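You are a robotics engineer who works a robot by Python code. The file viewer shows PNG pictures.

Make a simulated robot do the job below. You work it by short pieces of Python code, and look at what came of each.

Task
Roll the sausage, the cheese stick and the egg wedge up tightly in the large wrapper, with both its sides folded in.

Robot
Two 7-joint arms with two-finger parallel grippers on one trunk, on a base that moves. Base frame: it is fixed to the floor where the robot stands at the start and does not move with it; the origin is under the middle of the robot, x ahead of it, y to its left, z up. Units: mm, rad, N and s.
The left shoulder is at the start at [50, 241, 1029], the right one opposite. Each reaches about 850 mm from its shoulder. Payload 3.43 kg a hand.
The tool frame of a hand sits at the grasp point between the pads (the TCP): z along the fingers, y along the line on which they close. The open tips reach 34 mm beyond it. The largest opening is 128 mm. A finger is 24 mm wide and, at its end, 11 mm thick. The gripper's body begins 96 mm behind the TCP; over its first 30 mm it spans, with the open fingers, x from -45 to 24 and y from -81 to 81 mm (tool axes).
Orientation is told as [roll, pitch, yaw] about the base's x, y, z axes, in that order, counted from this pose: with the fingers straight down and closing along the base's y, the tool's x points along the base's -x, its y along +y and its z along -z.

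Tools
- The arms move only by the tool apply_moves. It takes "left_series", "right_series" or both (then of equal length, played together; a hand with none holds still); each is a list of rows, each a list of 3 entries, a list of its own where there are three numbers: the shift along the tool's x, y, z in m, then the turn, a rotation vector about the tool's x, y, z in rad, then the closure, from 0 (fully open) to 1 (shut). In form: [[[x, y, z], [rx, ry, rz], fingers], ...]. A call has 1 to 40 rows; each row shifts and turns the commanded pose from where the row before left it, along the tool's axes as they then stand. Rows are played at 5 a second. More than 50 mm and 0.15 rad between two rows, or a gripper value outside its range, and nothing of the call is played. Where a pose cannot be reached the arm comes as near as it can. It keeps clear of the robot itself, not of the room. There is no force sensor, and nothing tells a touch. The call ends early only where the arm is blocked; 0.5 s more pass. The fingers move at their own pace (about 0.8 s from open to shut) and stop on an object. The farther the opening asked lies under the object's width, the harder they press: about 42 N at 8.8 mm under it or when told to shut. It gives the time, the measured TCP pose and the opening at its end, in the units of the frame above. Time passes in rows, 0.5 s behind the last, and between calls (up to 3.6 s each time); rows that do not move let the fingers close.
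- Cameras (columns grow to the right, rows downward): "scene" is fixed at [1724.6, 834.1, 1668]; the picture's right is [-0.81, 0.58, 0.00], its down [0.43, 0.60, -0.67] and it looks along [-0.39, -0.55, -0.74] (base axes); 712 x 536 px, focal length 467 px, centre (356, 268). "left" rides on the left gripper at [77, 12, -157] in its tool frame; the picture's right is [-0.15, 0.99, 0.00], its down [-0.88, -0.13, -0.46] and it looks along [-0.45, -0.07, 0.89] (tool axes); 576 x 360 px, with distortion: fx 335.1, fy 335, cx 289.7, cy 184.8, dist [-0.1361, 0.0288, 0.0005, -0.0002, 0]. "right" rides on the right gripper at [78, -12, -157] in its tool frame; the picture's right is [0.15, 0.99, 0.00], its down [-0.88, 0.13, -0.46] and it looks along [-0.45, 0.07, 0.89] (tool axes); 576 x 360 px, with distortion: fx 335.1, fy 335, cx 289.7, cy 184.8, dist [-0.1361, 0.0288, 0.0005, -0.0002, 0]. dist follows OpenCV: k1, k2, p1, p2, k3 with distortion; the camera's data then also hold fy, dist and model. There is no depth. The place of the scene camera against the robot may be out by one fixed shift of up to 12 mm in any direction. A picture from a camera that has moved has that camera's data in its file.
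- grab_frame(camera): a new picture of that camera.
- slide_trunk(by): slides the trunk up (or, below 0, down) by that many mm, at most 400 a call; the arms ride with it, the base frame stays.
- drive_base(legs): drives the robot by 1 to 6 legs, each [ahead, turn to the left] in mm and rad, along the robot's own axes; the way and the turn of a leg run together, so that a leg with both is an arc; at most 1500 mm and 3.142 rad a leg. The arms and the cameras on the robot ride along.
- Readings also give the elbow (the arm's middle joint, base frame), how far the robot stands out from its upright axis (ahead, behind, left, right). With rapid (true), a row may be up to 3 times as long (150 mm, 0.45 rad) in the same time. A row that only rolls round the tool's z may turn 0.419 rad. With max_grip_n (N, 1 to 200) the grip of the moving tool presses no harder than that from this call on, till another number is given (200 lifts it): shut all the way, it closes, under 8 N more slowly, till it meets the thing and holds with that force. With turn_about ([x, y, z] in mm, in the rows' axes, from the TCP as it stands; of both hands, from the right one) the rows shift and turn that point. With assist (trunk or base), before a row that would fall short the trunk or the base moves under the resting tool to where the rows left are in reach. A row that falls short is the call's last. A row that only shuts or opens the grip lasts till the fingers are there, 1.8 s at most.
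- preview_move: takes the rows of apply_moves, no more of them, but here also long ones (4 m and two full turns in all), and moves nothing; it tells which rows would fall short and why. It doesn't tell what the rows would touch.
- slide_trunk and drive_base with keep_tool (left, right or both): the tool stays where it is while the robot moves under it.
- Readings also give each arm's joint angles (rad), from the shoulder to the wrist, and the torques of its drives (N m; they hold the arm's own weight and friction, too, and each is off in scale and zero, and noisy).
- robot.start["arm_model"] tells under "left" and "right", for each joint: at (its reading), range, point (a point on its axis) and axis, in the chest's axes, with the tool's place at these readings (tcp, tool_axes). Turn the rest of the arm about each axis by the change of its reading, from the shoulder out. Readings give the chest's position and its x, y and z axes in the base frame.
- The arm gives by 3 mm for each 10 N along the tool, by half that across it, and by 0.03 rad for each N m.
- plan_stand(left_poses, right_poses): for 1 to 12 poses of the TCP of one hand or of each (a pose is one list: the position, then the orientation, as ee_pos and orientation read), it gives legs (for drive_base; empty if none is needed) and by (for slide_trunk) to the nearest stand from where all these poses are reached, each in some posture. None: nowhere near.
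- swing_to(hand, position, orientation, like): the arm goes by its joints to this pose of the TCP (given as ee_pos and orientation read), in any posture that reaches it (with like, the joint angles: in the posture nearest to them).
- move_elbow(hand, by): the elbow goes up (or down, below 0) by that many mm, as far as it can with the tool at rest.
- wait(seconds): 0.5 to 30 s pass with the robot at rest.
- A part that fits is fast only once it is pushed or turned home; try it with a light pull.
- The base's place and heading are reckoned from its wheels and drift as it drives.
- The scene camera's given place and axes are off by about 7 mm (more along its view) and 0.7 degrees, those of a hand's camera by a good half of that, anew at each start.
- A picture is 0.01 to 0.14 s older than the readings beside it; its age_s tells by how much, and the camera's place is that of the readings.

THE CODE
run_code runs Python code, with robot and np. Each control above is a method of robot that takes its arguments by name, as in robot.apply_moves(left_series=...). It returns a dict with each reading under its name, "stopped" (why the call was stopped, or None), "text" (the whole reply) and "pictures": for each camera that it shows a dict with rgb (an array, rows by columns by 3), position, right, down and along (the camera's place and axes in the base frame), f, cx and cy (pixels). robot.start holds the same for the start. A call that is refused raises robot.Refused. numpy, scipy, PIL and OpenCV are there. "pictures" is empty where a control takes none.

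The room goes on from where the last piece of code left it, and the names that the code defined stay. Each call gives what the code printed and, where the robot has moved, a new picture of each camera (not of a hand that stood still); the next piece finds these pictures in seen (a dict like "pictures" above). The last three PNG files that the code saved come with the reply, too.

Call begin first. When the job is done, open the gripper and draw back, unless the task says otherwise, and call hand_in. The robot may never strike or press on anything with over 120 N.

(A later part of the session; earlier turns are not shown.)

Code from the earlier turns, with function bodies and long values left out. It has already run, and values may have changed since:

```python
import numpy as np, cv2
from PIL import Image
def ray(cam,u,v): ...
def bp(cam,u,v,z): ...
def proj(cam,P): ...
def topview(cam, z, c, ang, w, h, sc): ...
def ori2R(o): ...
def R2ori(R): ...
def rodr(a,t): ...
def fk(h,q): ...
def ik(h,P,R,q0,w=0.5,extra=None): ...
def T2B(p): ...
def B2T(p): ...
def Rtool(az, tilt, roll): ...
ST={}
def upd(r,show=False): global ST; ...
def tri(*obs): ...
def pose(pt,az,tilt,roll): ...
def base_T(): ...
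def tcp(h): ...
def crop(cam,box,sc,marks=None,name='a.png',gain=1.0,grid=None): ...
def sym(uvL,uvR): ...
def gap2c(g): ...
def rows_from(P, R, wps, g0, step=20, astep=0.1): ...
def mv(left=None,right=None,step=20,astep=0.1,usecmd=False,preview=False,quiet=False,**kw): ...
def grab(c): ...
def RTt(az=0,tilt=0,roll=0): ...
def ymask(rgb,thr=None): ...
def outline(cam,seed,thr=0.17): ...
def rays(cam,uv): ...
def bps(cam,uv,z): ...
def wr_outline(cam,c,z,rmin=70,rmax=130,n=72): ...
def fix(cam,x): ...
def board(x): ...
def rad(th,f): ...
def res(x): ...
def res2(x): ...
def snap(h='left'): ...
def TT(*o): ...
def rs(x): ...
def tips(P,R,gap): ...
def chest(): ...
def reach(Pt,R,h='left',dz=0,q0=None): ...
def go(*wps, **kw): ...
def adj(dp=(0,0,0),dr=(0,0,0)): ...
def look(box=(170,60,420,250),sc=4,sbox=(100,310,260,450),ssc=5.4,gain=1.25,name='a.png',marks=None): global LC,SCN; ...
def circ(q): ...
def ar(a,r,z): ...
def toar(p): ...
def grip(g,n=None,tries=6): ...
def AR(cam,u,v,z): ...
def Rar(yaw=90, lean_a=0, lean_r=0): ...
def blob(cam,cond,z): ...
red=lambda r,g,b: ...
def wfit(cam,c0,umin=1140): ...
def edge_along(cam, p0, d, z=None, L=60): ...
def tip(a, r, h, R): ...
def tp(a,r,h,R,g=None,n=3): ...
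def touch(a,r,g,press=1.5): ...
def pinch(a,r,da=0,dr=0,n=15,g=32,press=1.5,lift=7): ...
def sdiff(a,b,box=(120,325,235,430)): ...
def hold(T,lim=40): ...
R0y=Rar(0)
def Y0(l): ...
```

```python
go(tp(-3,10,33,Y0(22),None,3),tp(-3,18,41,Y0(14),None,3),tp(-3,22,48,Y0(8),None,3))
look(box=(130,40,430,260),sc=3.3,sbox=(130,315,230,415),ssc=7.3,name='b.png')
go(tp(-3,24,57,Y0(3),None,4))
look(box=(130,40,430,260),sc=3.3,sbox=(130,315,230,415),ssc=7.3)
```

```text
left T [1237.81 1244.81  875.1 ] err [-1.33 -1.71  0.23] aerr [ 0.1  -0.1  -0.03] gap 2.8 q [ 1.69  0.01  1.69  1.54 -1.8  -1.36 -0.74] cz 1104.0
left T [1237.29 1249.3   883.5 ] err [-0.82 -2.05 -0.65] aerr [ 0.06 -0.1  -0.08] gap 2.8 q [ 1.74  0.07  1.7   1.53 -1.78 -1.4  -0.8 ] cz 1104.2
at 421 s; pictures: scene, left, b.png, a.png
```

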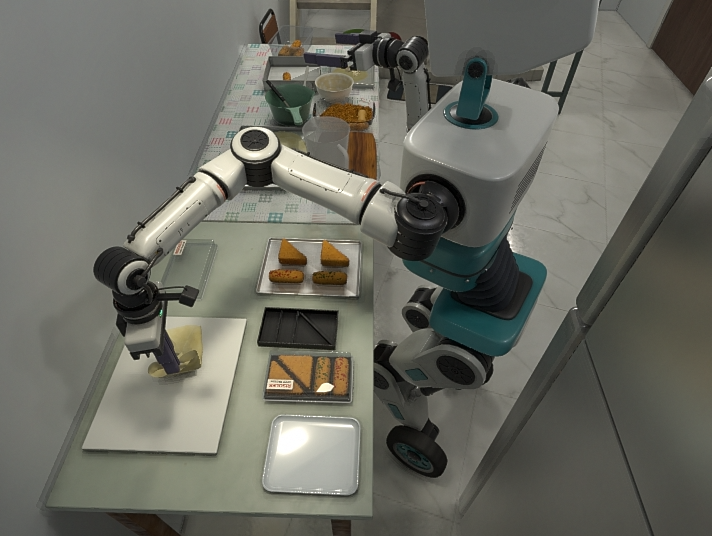

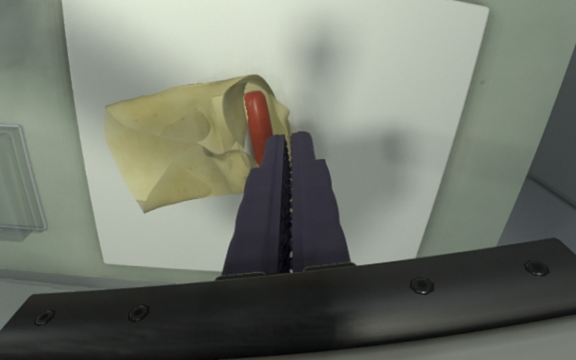

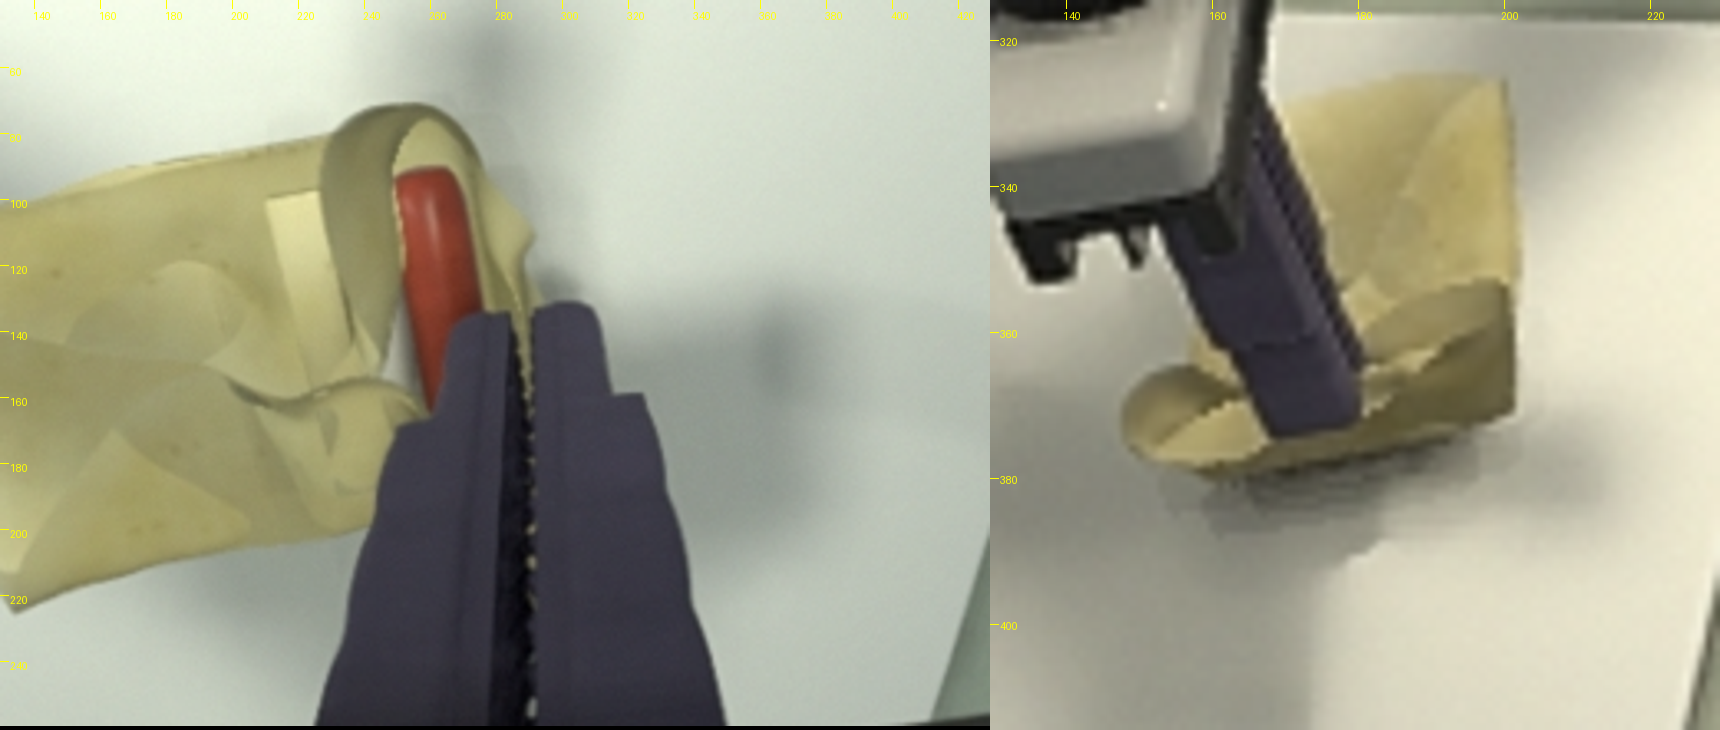

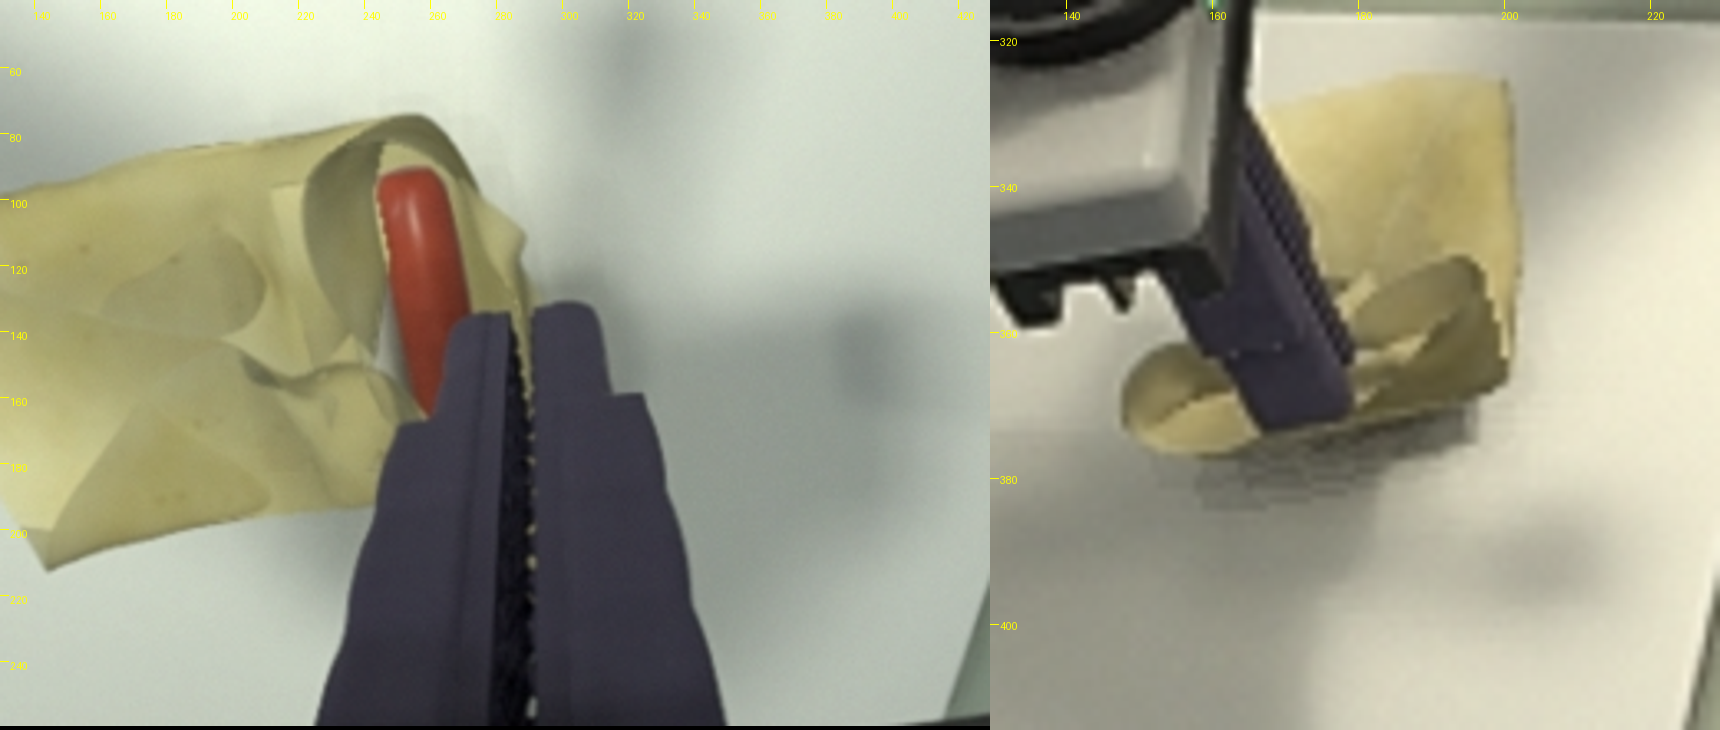

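```python
for z in (805,815,825,835):
    p1=AR(LC,245,103,z);p2=AR(LC,265.5,99,z);print(z,p1,p2,np.linalg.norm(p1-p2),'end',AR(LC,252,91,z))
print('cheese corner',[AR(LC,212,97,z) for z in (803,806,812)])
print('strip end',AR(LC,107,107,795),AR(LC,144,212,795))
print('scene bottom edge',[AR(SCN,*uv,800) for uv in((165,378),(195,372))])
crop(LC,(190,60,310,200),7,gain=1.3,grid=10)
```

```text
805 [-26.99  -5.43 805.  ] [-27.44   9.06 805.  ] 14.497794504106519 end [-34.37   0.91 805.  ]
815 [-29.12  -4.26 815.  ] [-29.55   9.61 815.  ] 13.872429423249738 end [-36.19   1.81 815.  ]
825 [-31.25  -3.09 825.  ] [-31.66  10.15 825.  ] 13.247064342393562 end [-38.    2.7 825. ]
835 [-33.38  -1.92 835.  ] [-33.77  10.7  835.  ] 12.621699261536838 end [-39.81   3.6  835.  ]
cheese corner [array([-34.55, -27.43, 803.  ]), array([-35.09, -26.8 , 806.  ]), array([-36.16, -25.54, 812.  ])]
strip end [ -40.19 -107.84  795.  ] [  50.79 -109.73  795.  ]
scene bottom edge [array([ 26.85,  10.1 , 800.  ]), array([-31.75,   8.86, 800.  ])]
at 421 s; pictures: a.png
```

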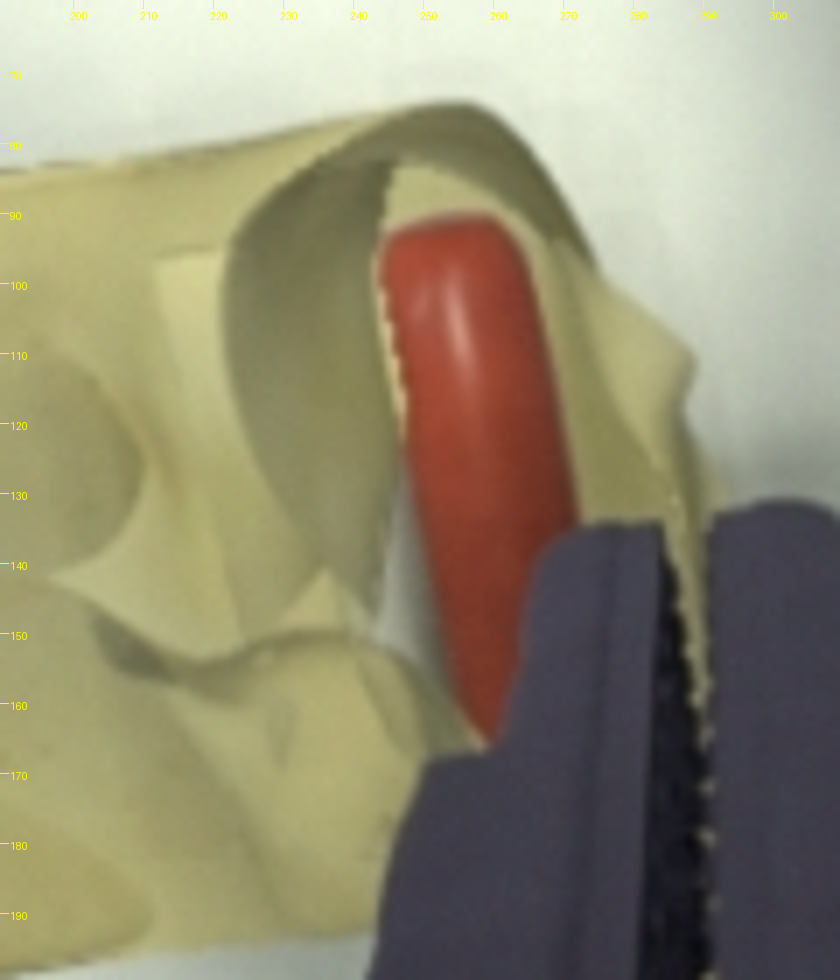

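```python
go(tp(-3,12,62,Y0(3),None,4),tp(-3,0,64,Y0(3),None,4))
look(box=(170,50,390,220),sc=4.4,sbox=(130,310,230,410),ssc=7.3,name='b.png')
go(tp(-3,-12,62,Y0(3),None,4))
look(box=(170,50,390,220),sc=4.4,sbox=(130,310,230,410),ssc=7.3)
```

```text
left T [1242.92 1225.83  891.6 ] err [-0.19 -2.05  0.45] aerr [ 0.12  0.14 -0.14] gap 2.8 q [ 1.74  0.02  1.69  1.53 -1.79 -1.42 -0.75] cz 1104.1
left T [1246.16 1214.61  888.5 ] err [ 0.56 -1.53 -0.65] aerr [ 0.12  0.14 -0.14] gap 2.8 q [ 1.74 -0.01  1.69  1.53 -1.78 -1.43 -0.72] cz 1104.2
at 425 s; pictures: scene, left, b.png, a.png
```

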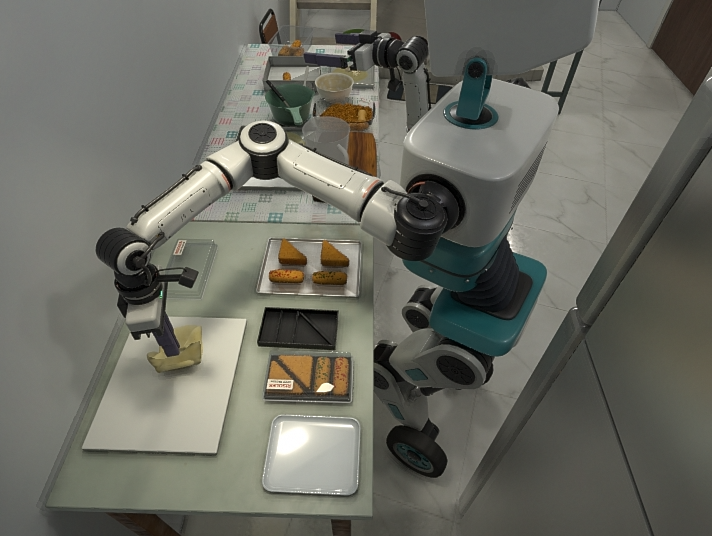

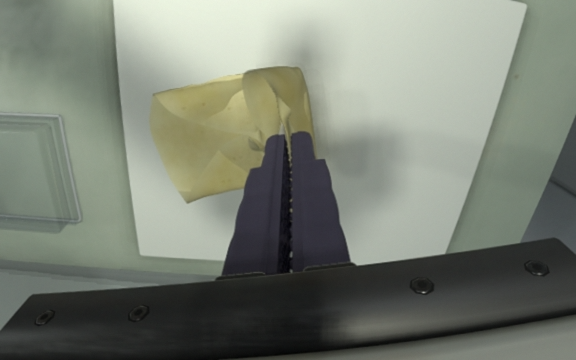

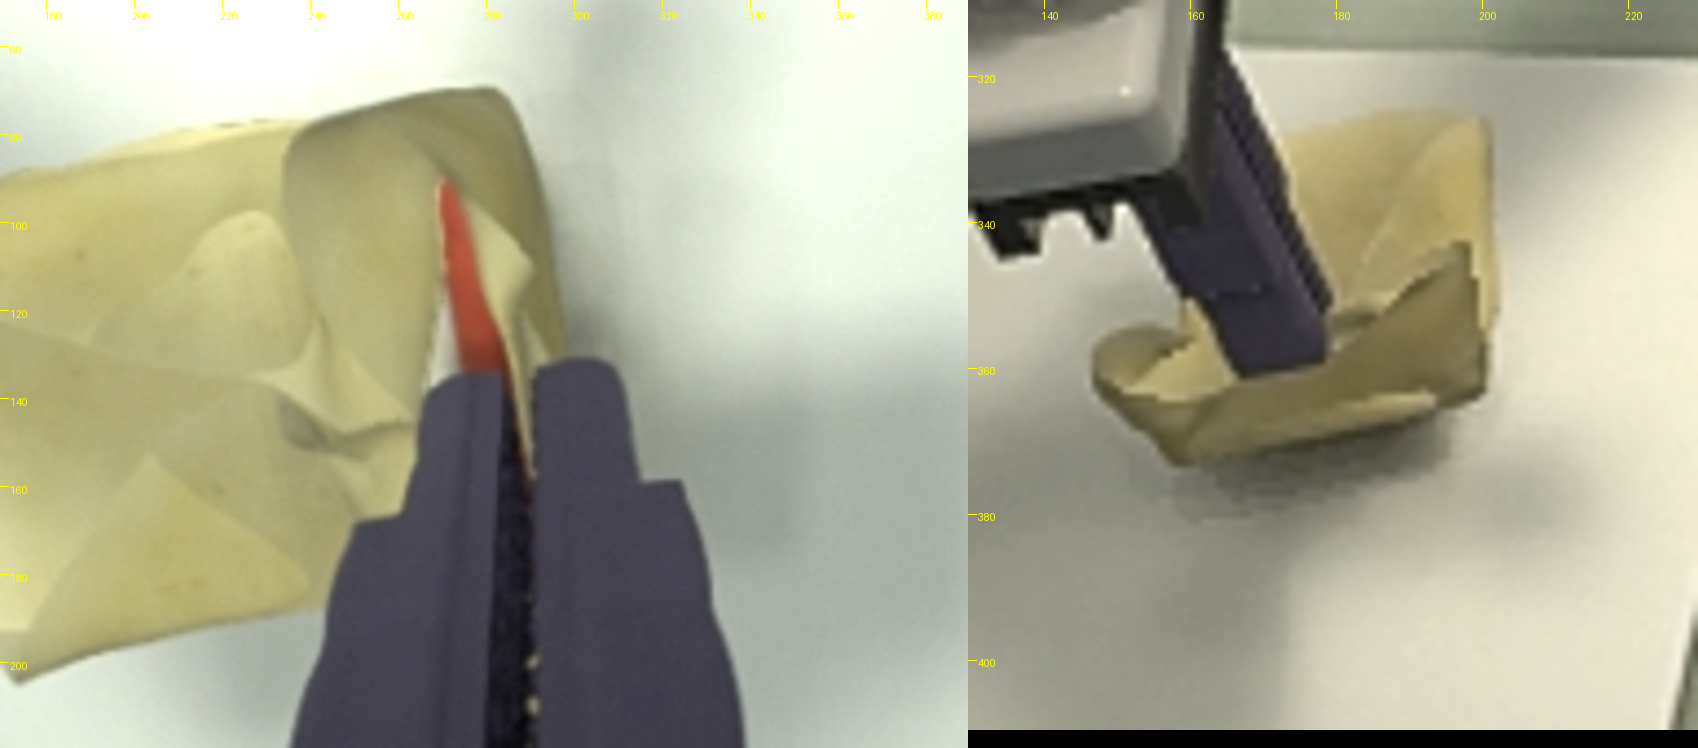

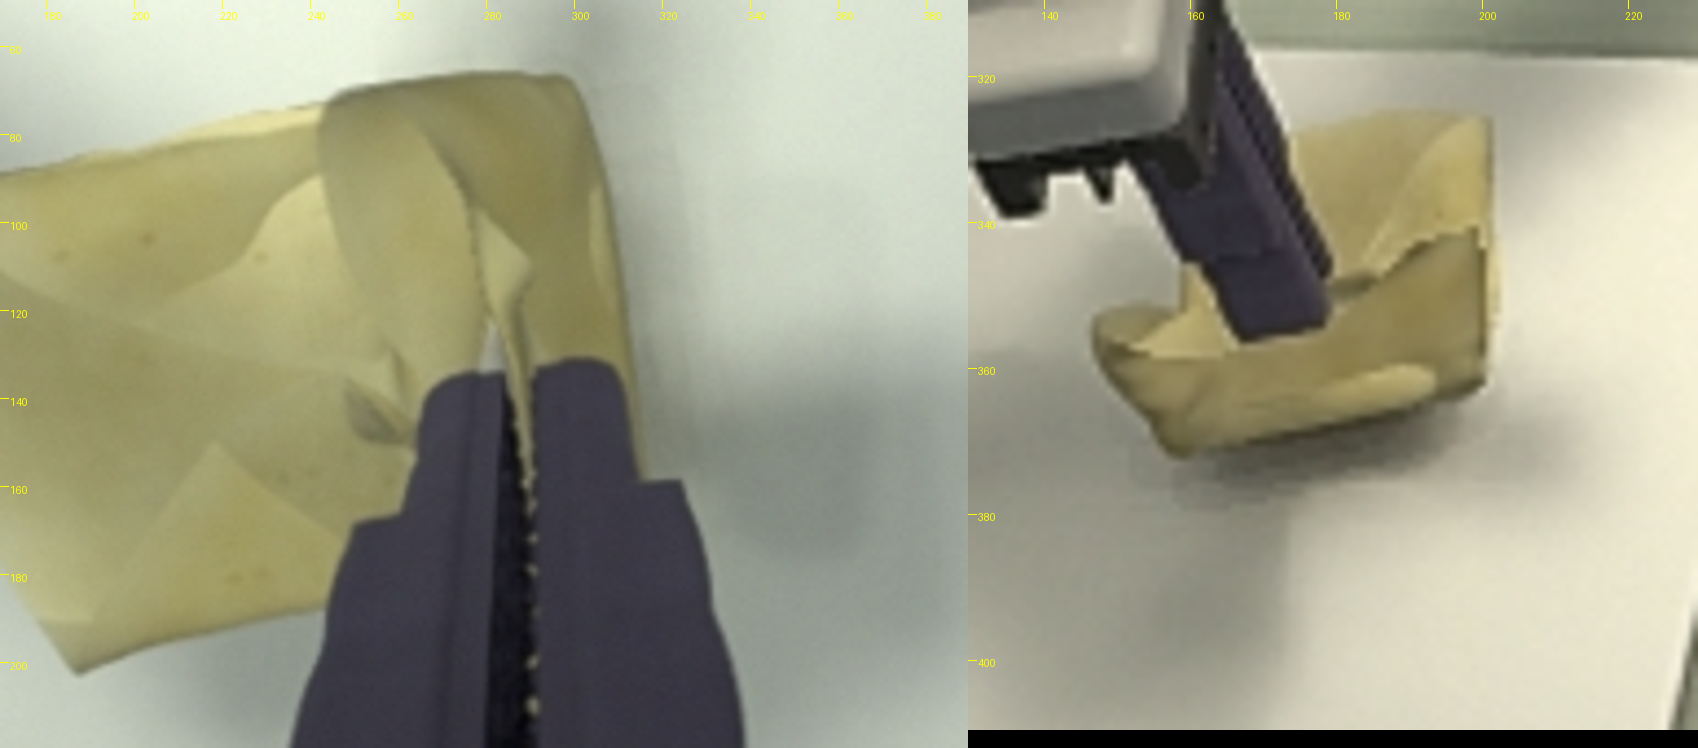

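```python
import inspect
look()
print(toar(tcp('left')[0]), ST['left_finger_gap'])
Image.fromarray(LC['rgb']).resize((1152,720),Image.BICUBIC).save('b.png')
```

```text
[  259.53 -1093.6    888.5 ] 2.8
at 425 s; pictures: a.png, b.png
```

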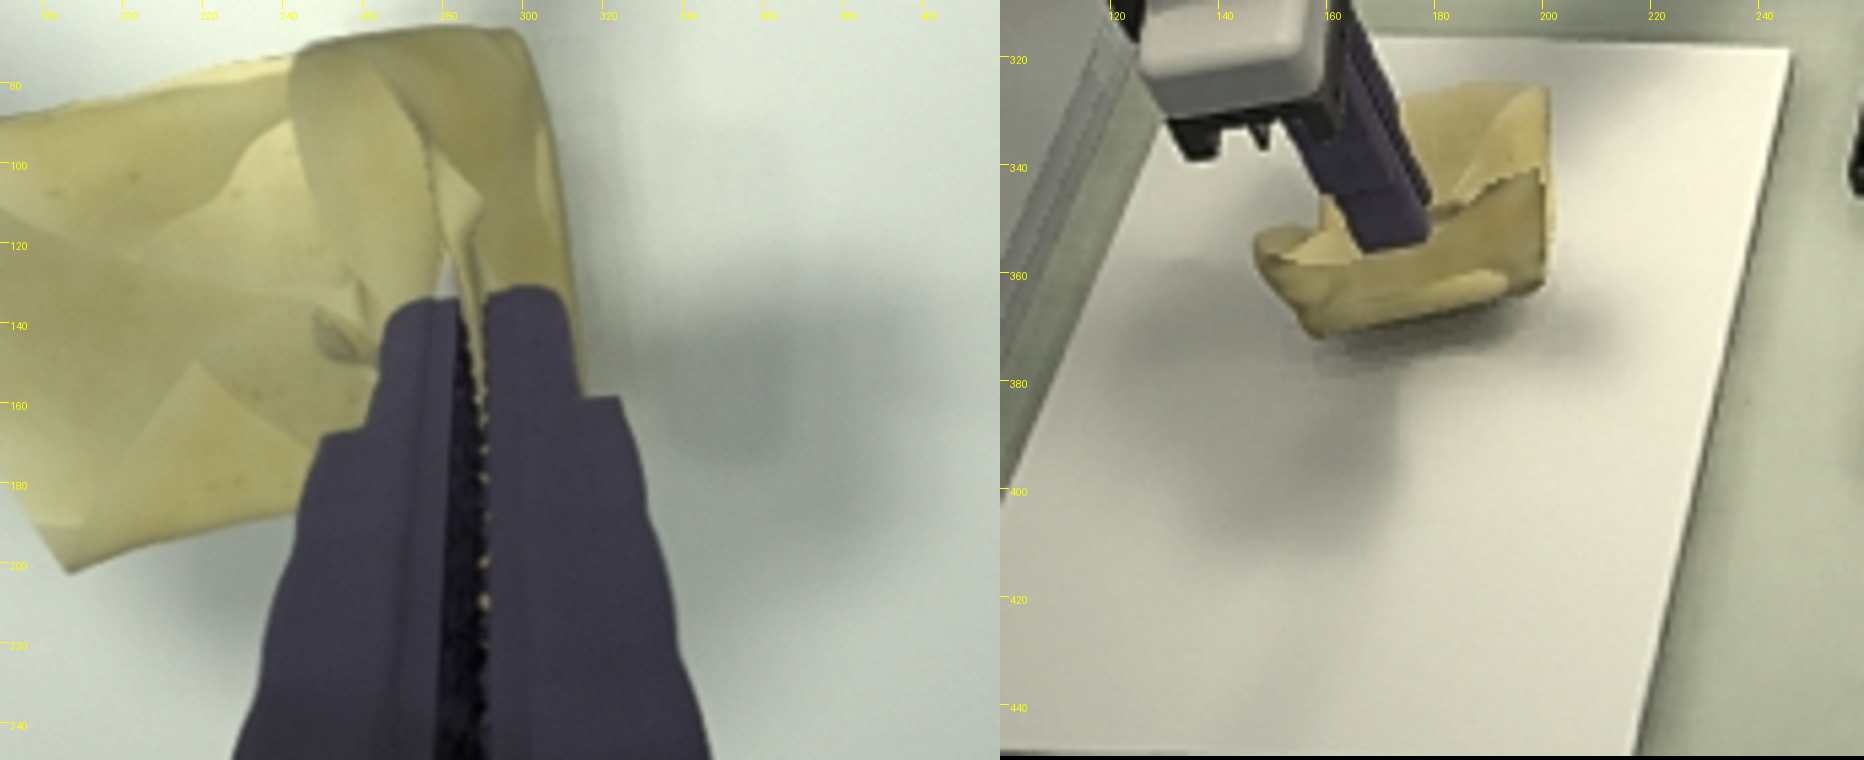

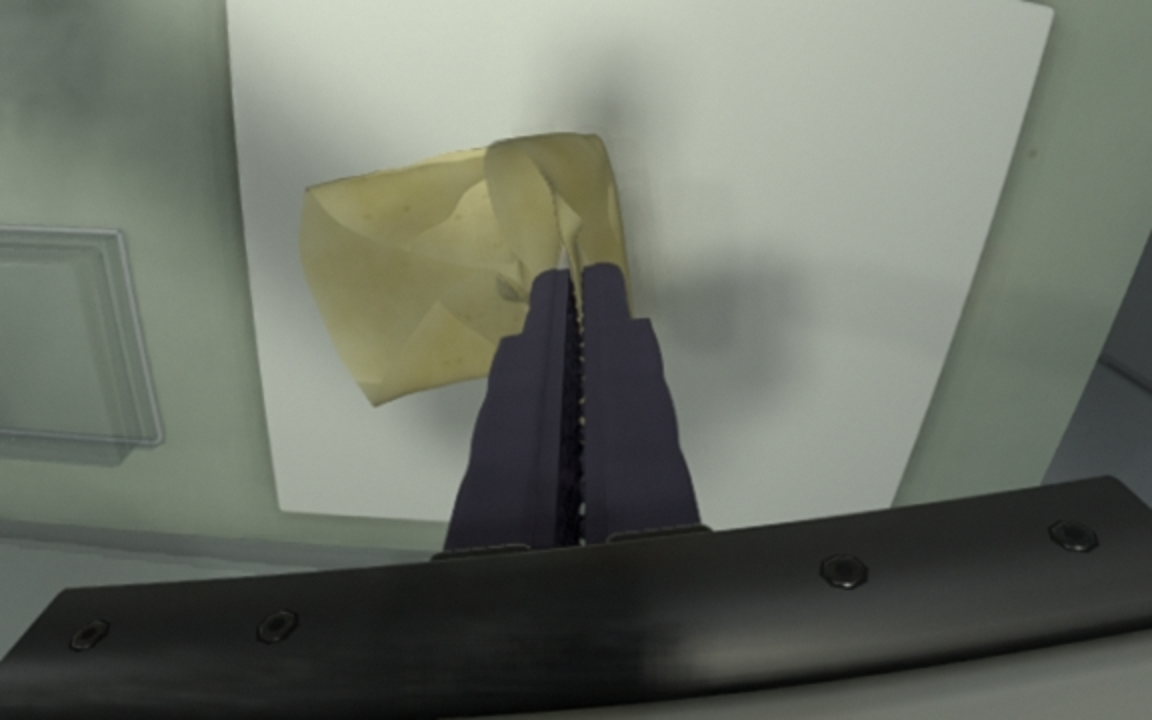

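```python
go(tp(-3,-22,56,Y0(10),None,4),tp(-3,-30,49,Y0(17),None,4))
look()
```

```text
left T [1251.   1188.54  874.8 ] err [-0.03 -2.01  0.09] aerr [0.13 0.03 0.03] gap 2.8 q [ 1.6  -0.16  1.63  1.48 -1.86 -1.37 -0.5 ] cz 1104.2
at 427 s; pictures: scene, left, a.png
```

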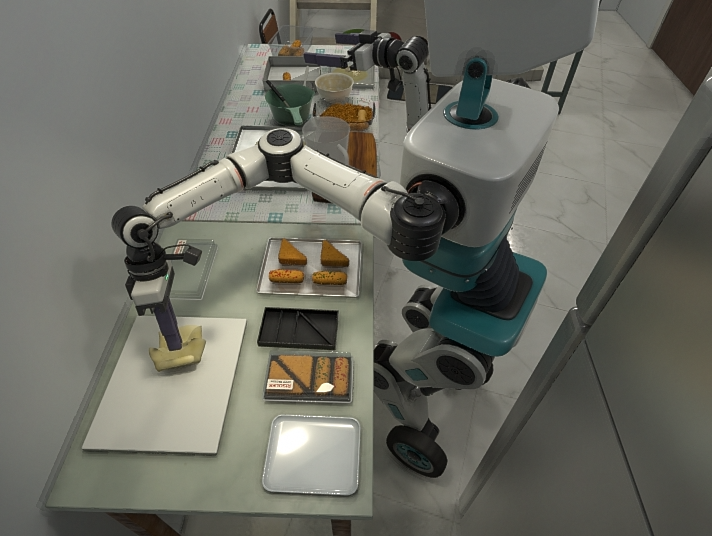

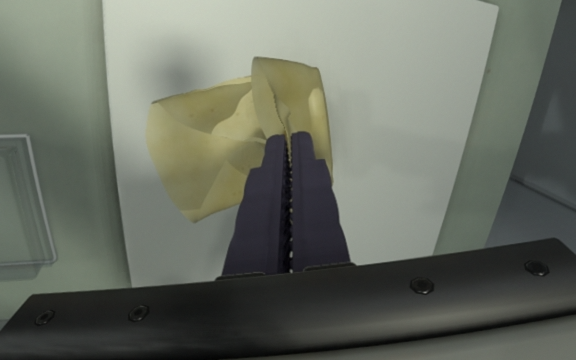

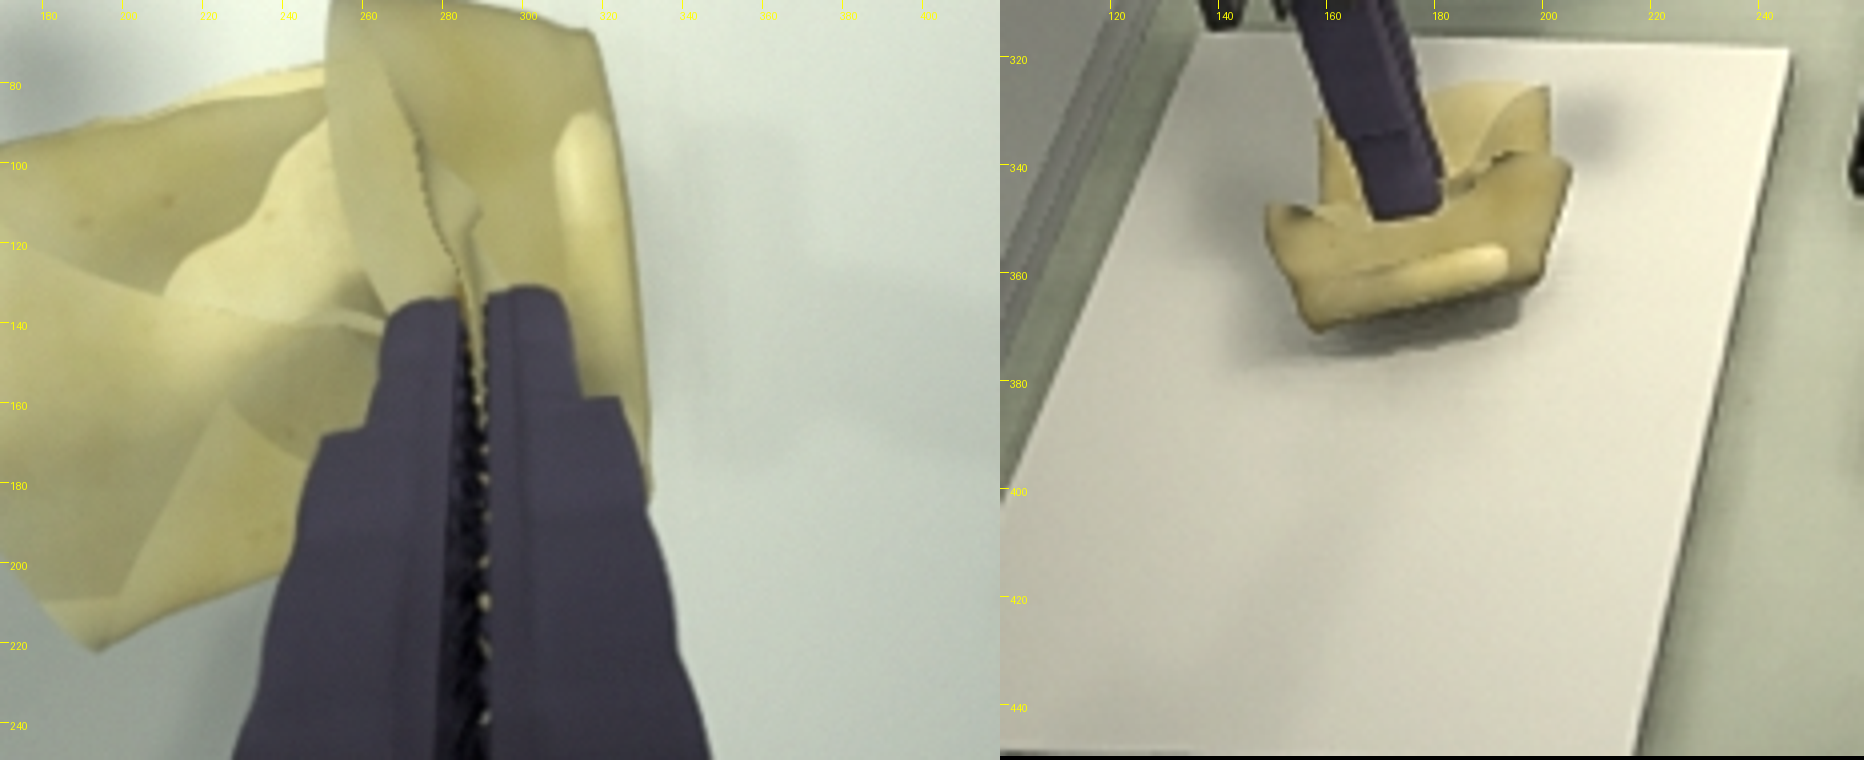

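```python
try:
    print(tri([(LC,316,92),(SCN,191,357.5)]))
except Exception as e: print(e)
go(tp(-3,-38,41,Y0(23),None,4))
look(box=(150,30,400,230))
```

```text
not enough values to unpack (expected 3, got 2)
left T [1252.92 1177.57  864.9 ] err [-0.47 -1.89 -0.6 ] aerr [ 0.16 -0.03  0.09] gap 2.8 q [ 1.53 -0.21  1.61  1.43 -1.91 -1.36 -0.39] cz 1110.4
at 429 s; pictures: scene, left, a.png
```

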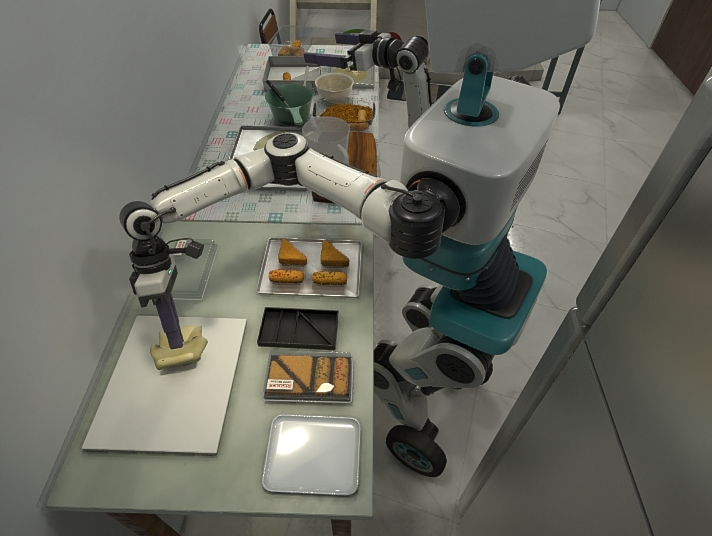

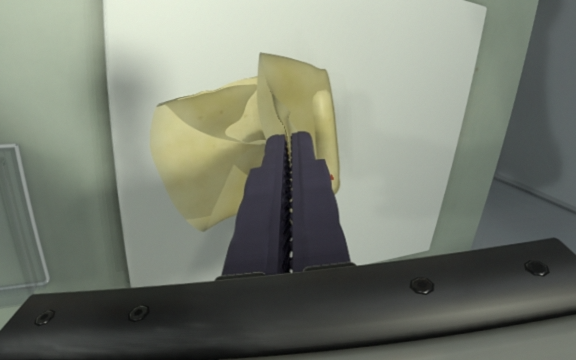

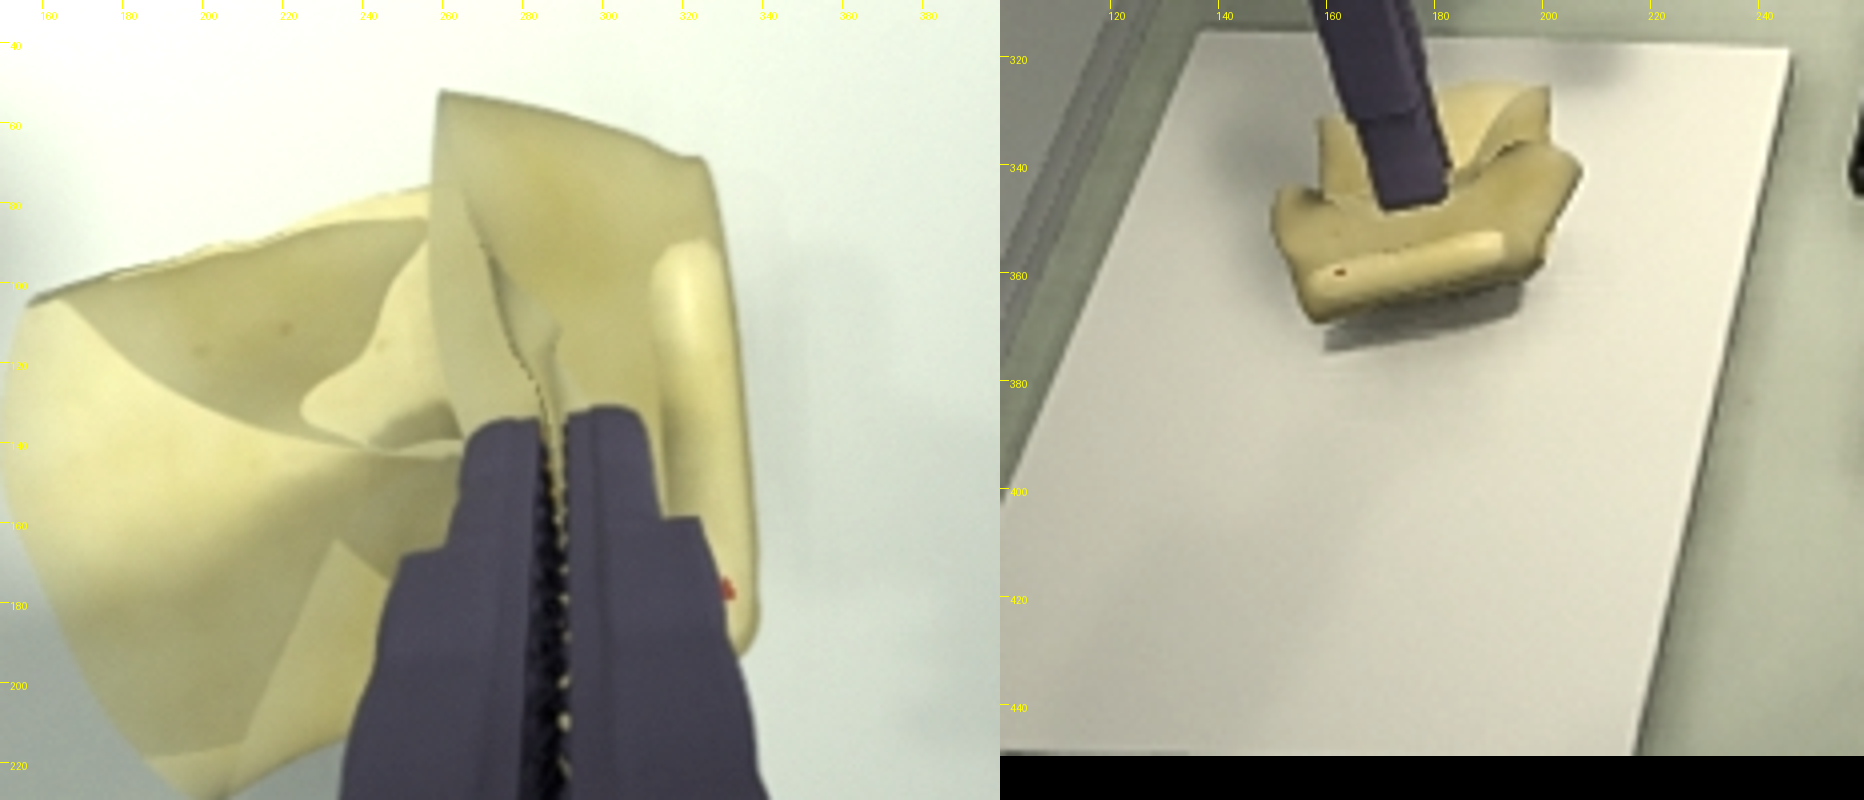

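```python
def T3(h,s):
    P,e=tri((LC,*h),(SCN,*s));p=toar(B2T(P));p[2]-=793.2;return np.round(p,1),e
print('speck',T3((331,177),(162.5,360)))
print('saus end',T3((319,92),(191.5,354)))
print('ear',T3((259.5,52),(203,336.5)),T3((259.5,52),(207,341.5)))
print('corner',T3((324,69),(200,358)))
print('far corner',T3((335,192),(158,369)))
print('strip corner',AR(LC,156,105,795),AR(SCN,201,325.5,795))
print(toar(B2T(tcp('left')[0]+34*tcp('left')[1][:,2]))-[0,0,793.2])
```

```text
speck (array([ 22.9, -13.3,  35.9]), [1.4, 1.4])
saus end (array([-34. , -15.6,  36.2]), [1.9, 1.9])
ear (array([-60.4, -49.2,  42.6]), [4.4, 4.4]) (array([-62.1, -45.1,  28. ]), [1.5, 1.5])
corner (array([-47.2,  -7.4,  29.3]), [0.2, 0.2])
far corner (array([38.8, -4.7, 22.8]), [2.4, 2.4])
strip corner [ -43.8  -106.67  795.  ] [ -41.89 -107.82  795.  ]
[ -3.84 -39.67  40.44]
at 429 s; pictures: none, as the robot has not moved
```

```python
go(tp(-2,-47,36,Y0(28),None,5))
look(box=(150,30,400,230))
```

```text
left T [1256.17 1166.35  858.7 ] err [-0.64 -1.9  -0.52] aerr [-0.11 -0.2   0.15] gap 2.8 q [ 1.48 -0.24  1.58  1.37 -1.95 -1.37 -0.29] cz 1110.4
at 431 s; pictures: scene, left, a.png
```

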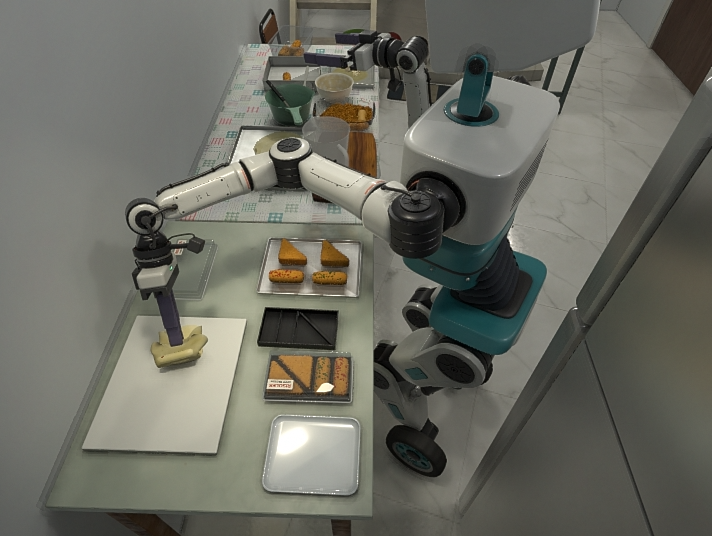

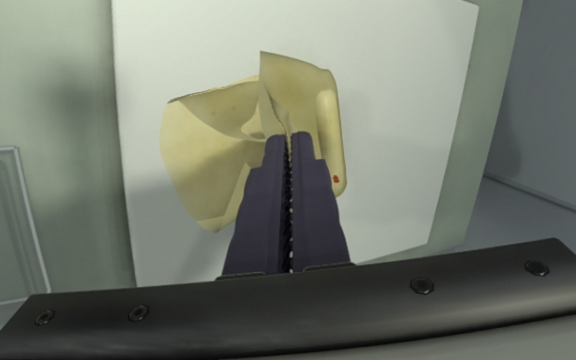

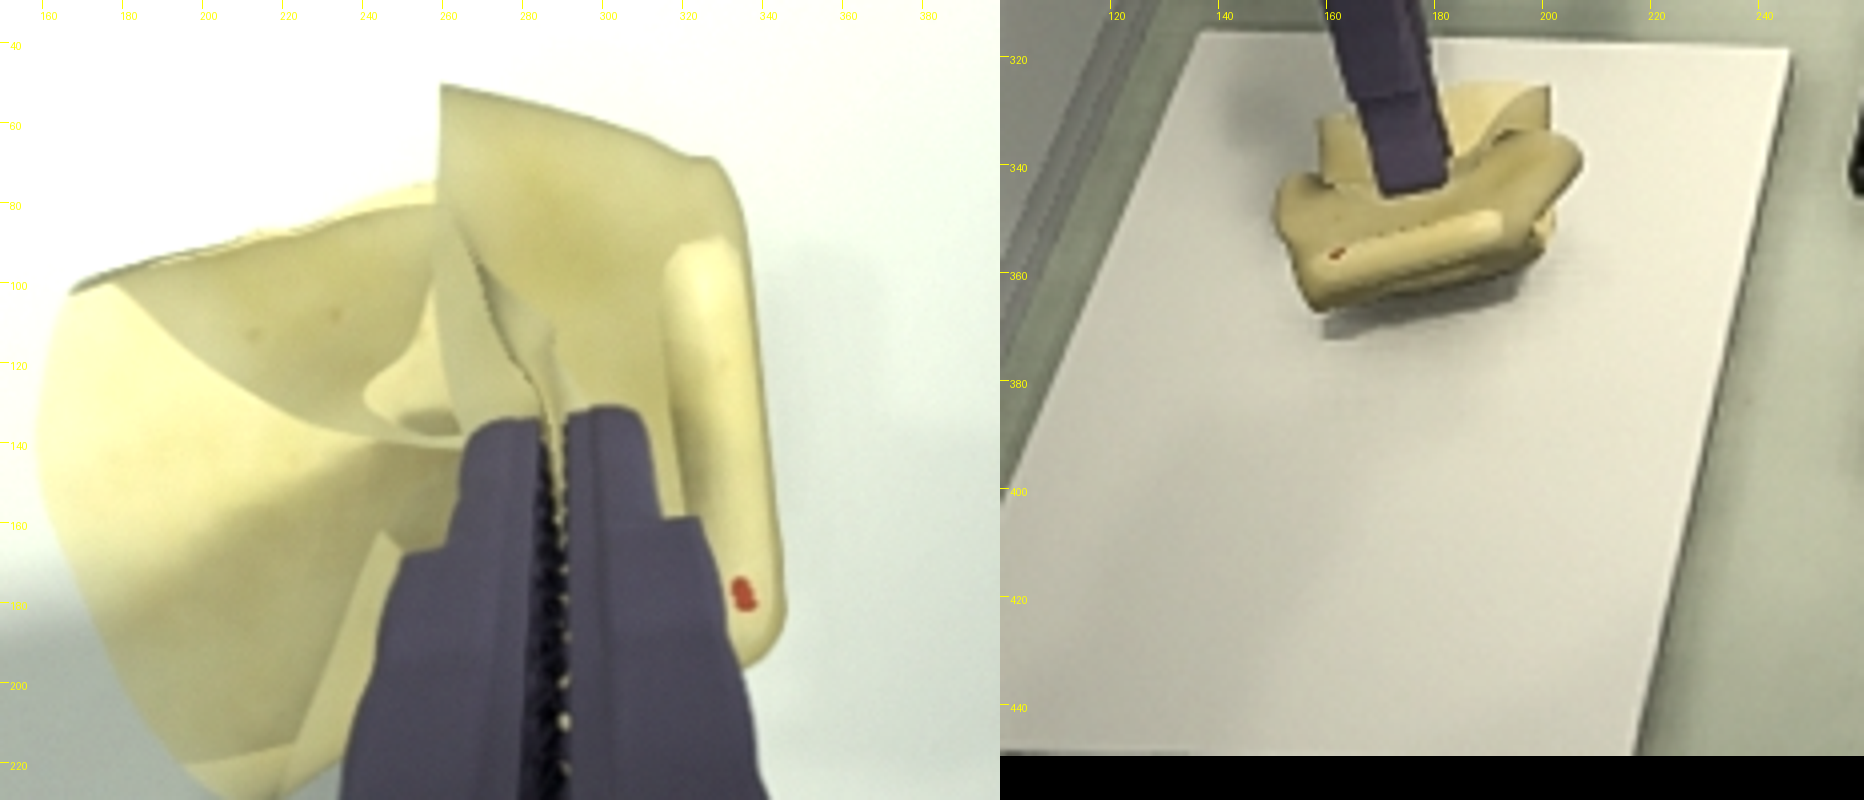

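```python
print('speck',T3((335.5,178),(162,356.5)))
print('saus end',T3((323,92),(191,350.5)))
go(tp(-1,-54,30,Y0(30),None,5))
look(box=(150,30,400,230))
```

```text
speck (array([ 24.8, -20.9,  38. ]), [0.3, 0.3])
saus end (array([-32.1, -23.5,  37.3]), [1.0, 1.0])
left T [1258.76 1160.28  851.8 ] err [-0.69 -0.31 -0.84] aerr [-0.02 -0.06  0.15] gap 2.8 q [ 1.45 -0.24  1.57  1.32 -1.97 -1.38 -0.23] cz 1110.4
at 433 s; pictures: scene, left, a.png
```

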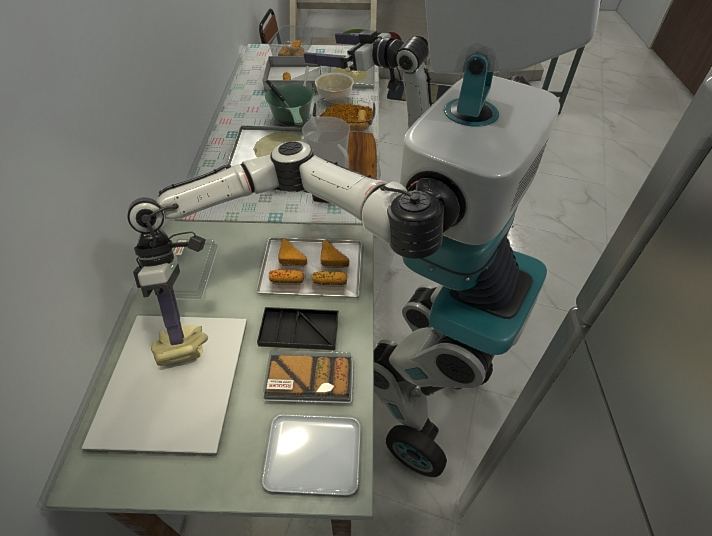

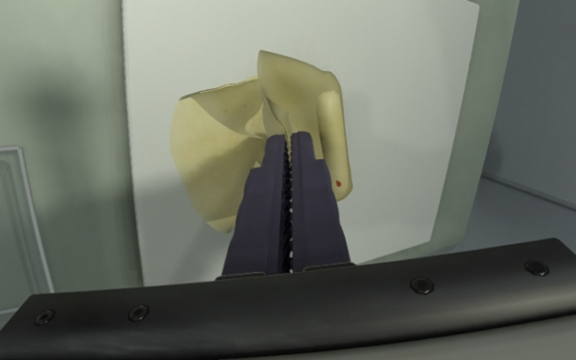

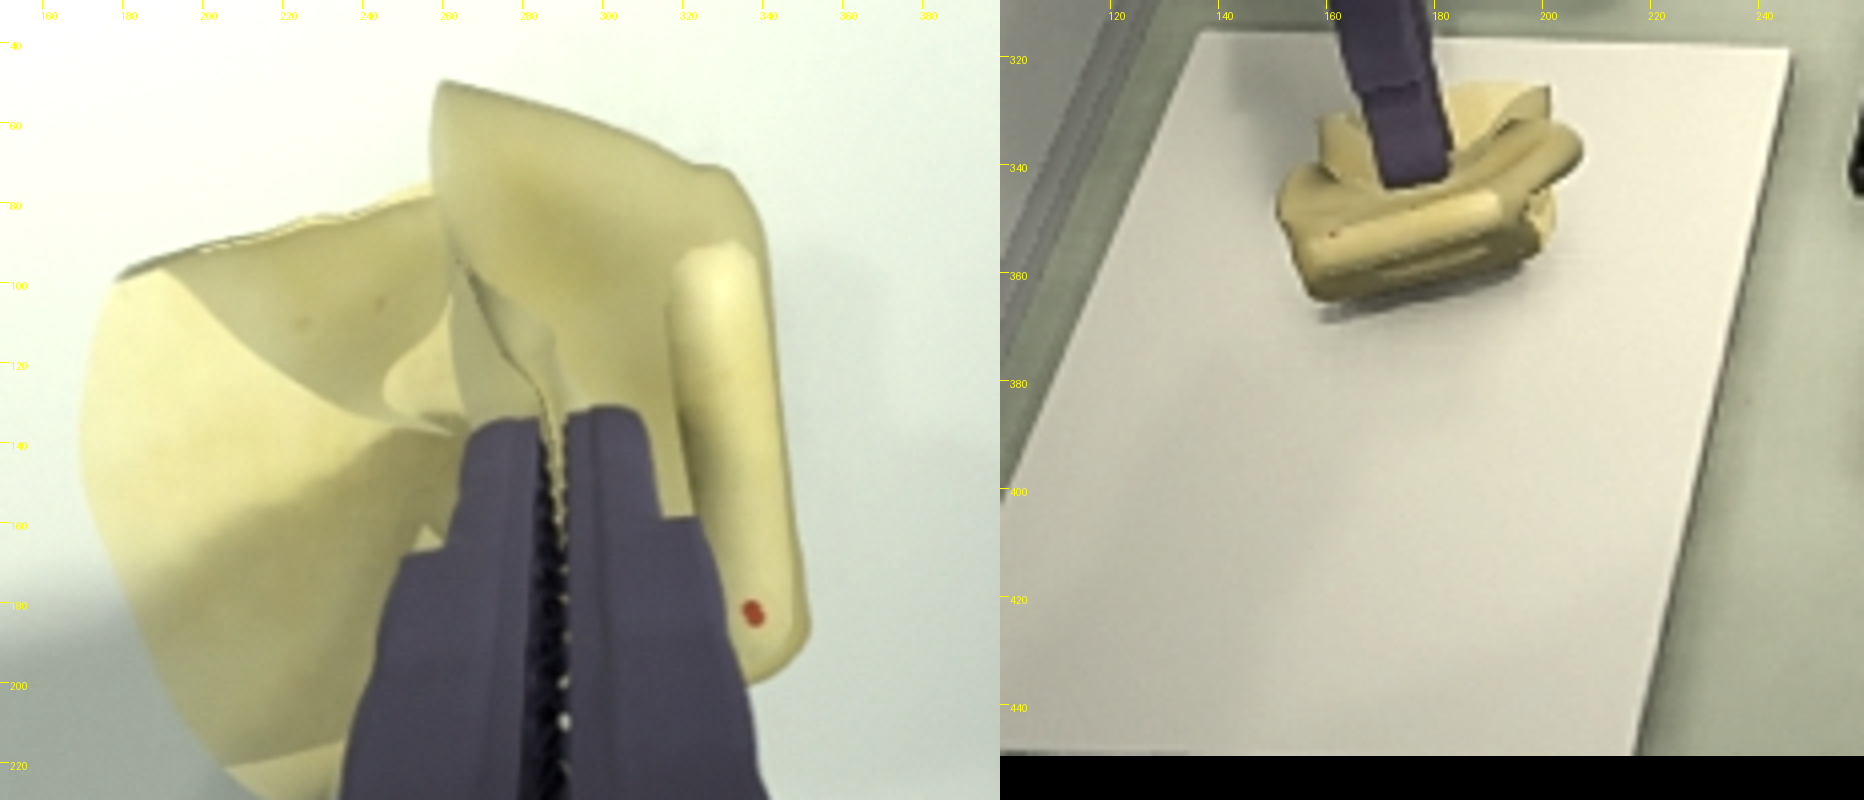

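```python
print('speck',T3((338,182.5),(161.3,353)))
print('saus end',T3((326,93),(190.5,347.5)))
go(tp(0,-58,21,Y0(28),None,5))
look(box=(150,30,400,230))
```

```text
speck (array([ 26.4, -29.7,  37.3]), [0.8, 0.8])
saus end (array([-31.2, -31.6,  36.1]), [1.5, 1.5])
left T [1259.92 1156.77  844.7 ] err [-1.13 -1.13  0.48] aerr [0.23 0.11 0.09] gap 2.8 q [ 1.45 -0.23  1.58  1.32 -1.95 -1.37 -0.24] cz 1110.4
at 434 s; pictures: scene, left, a.png
```

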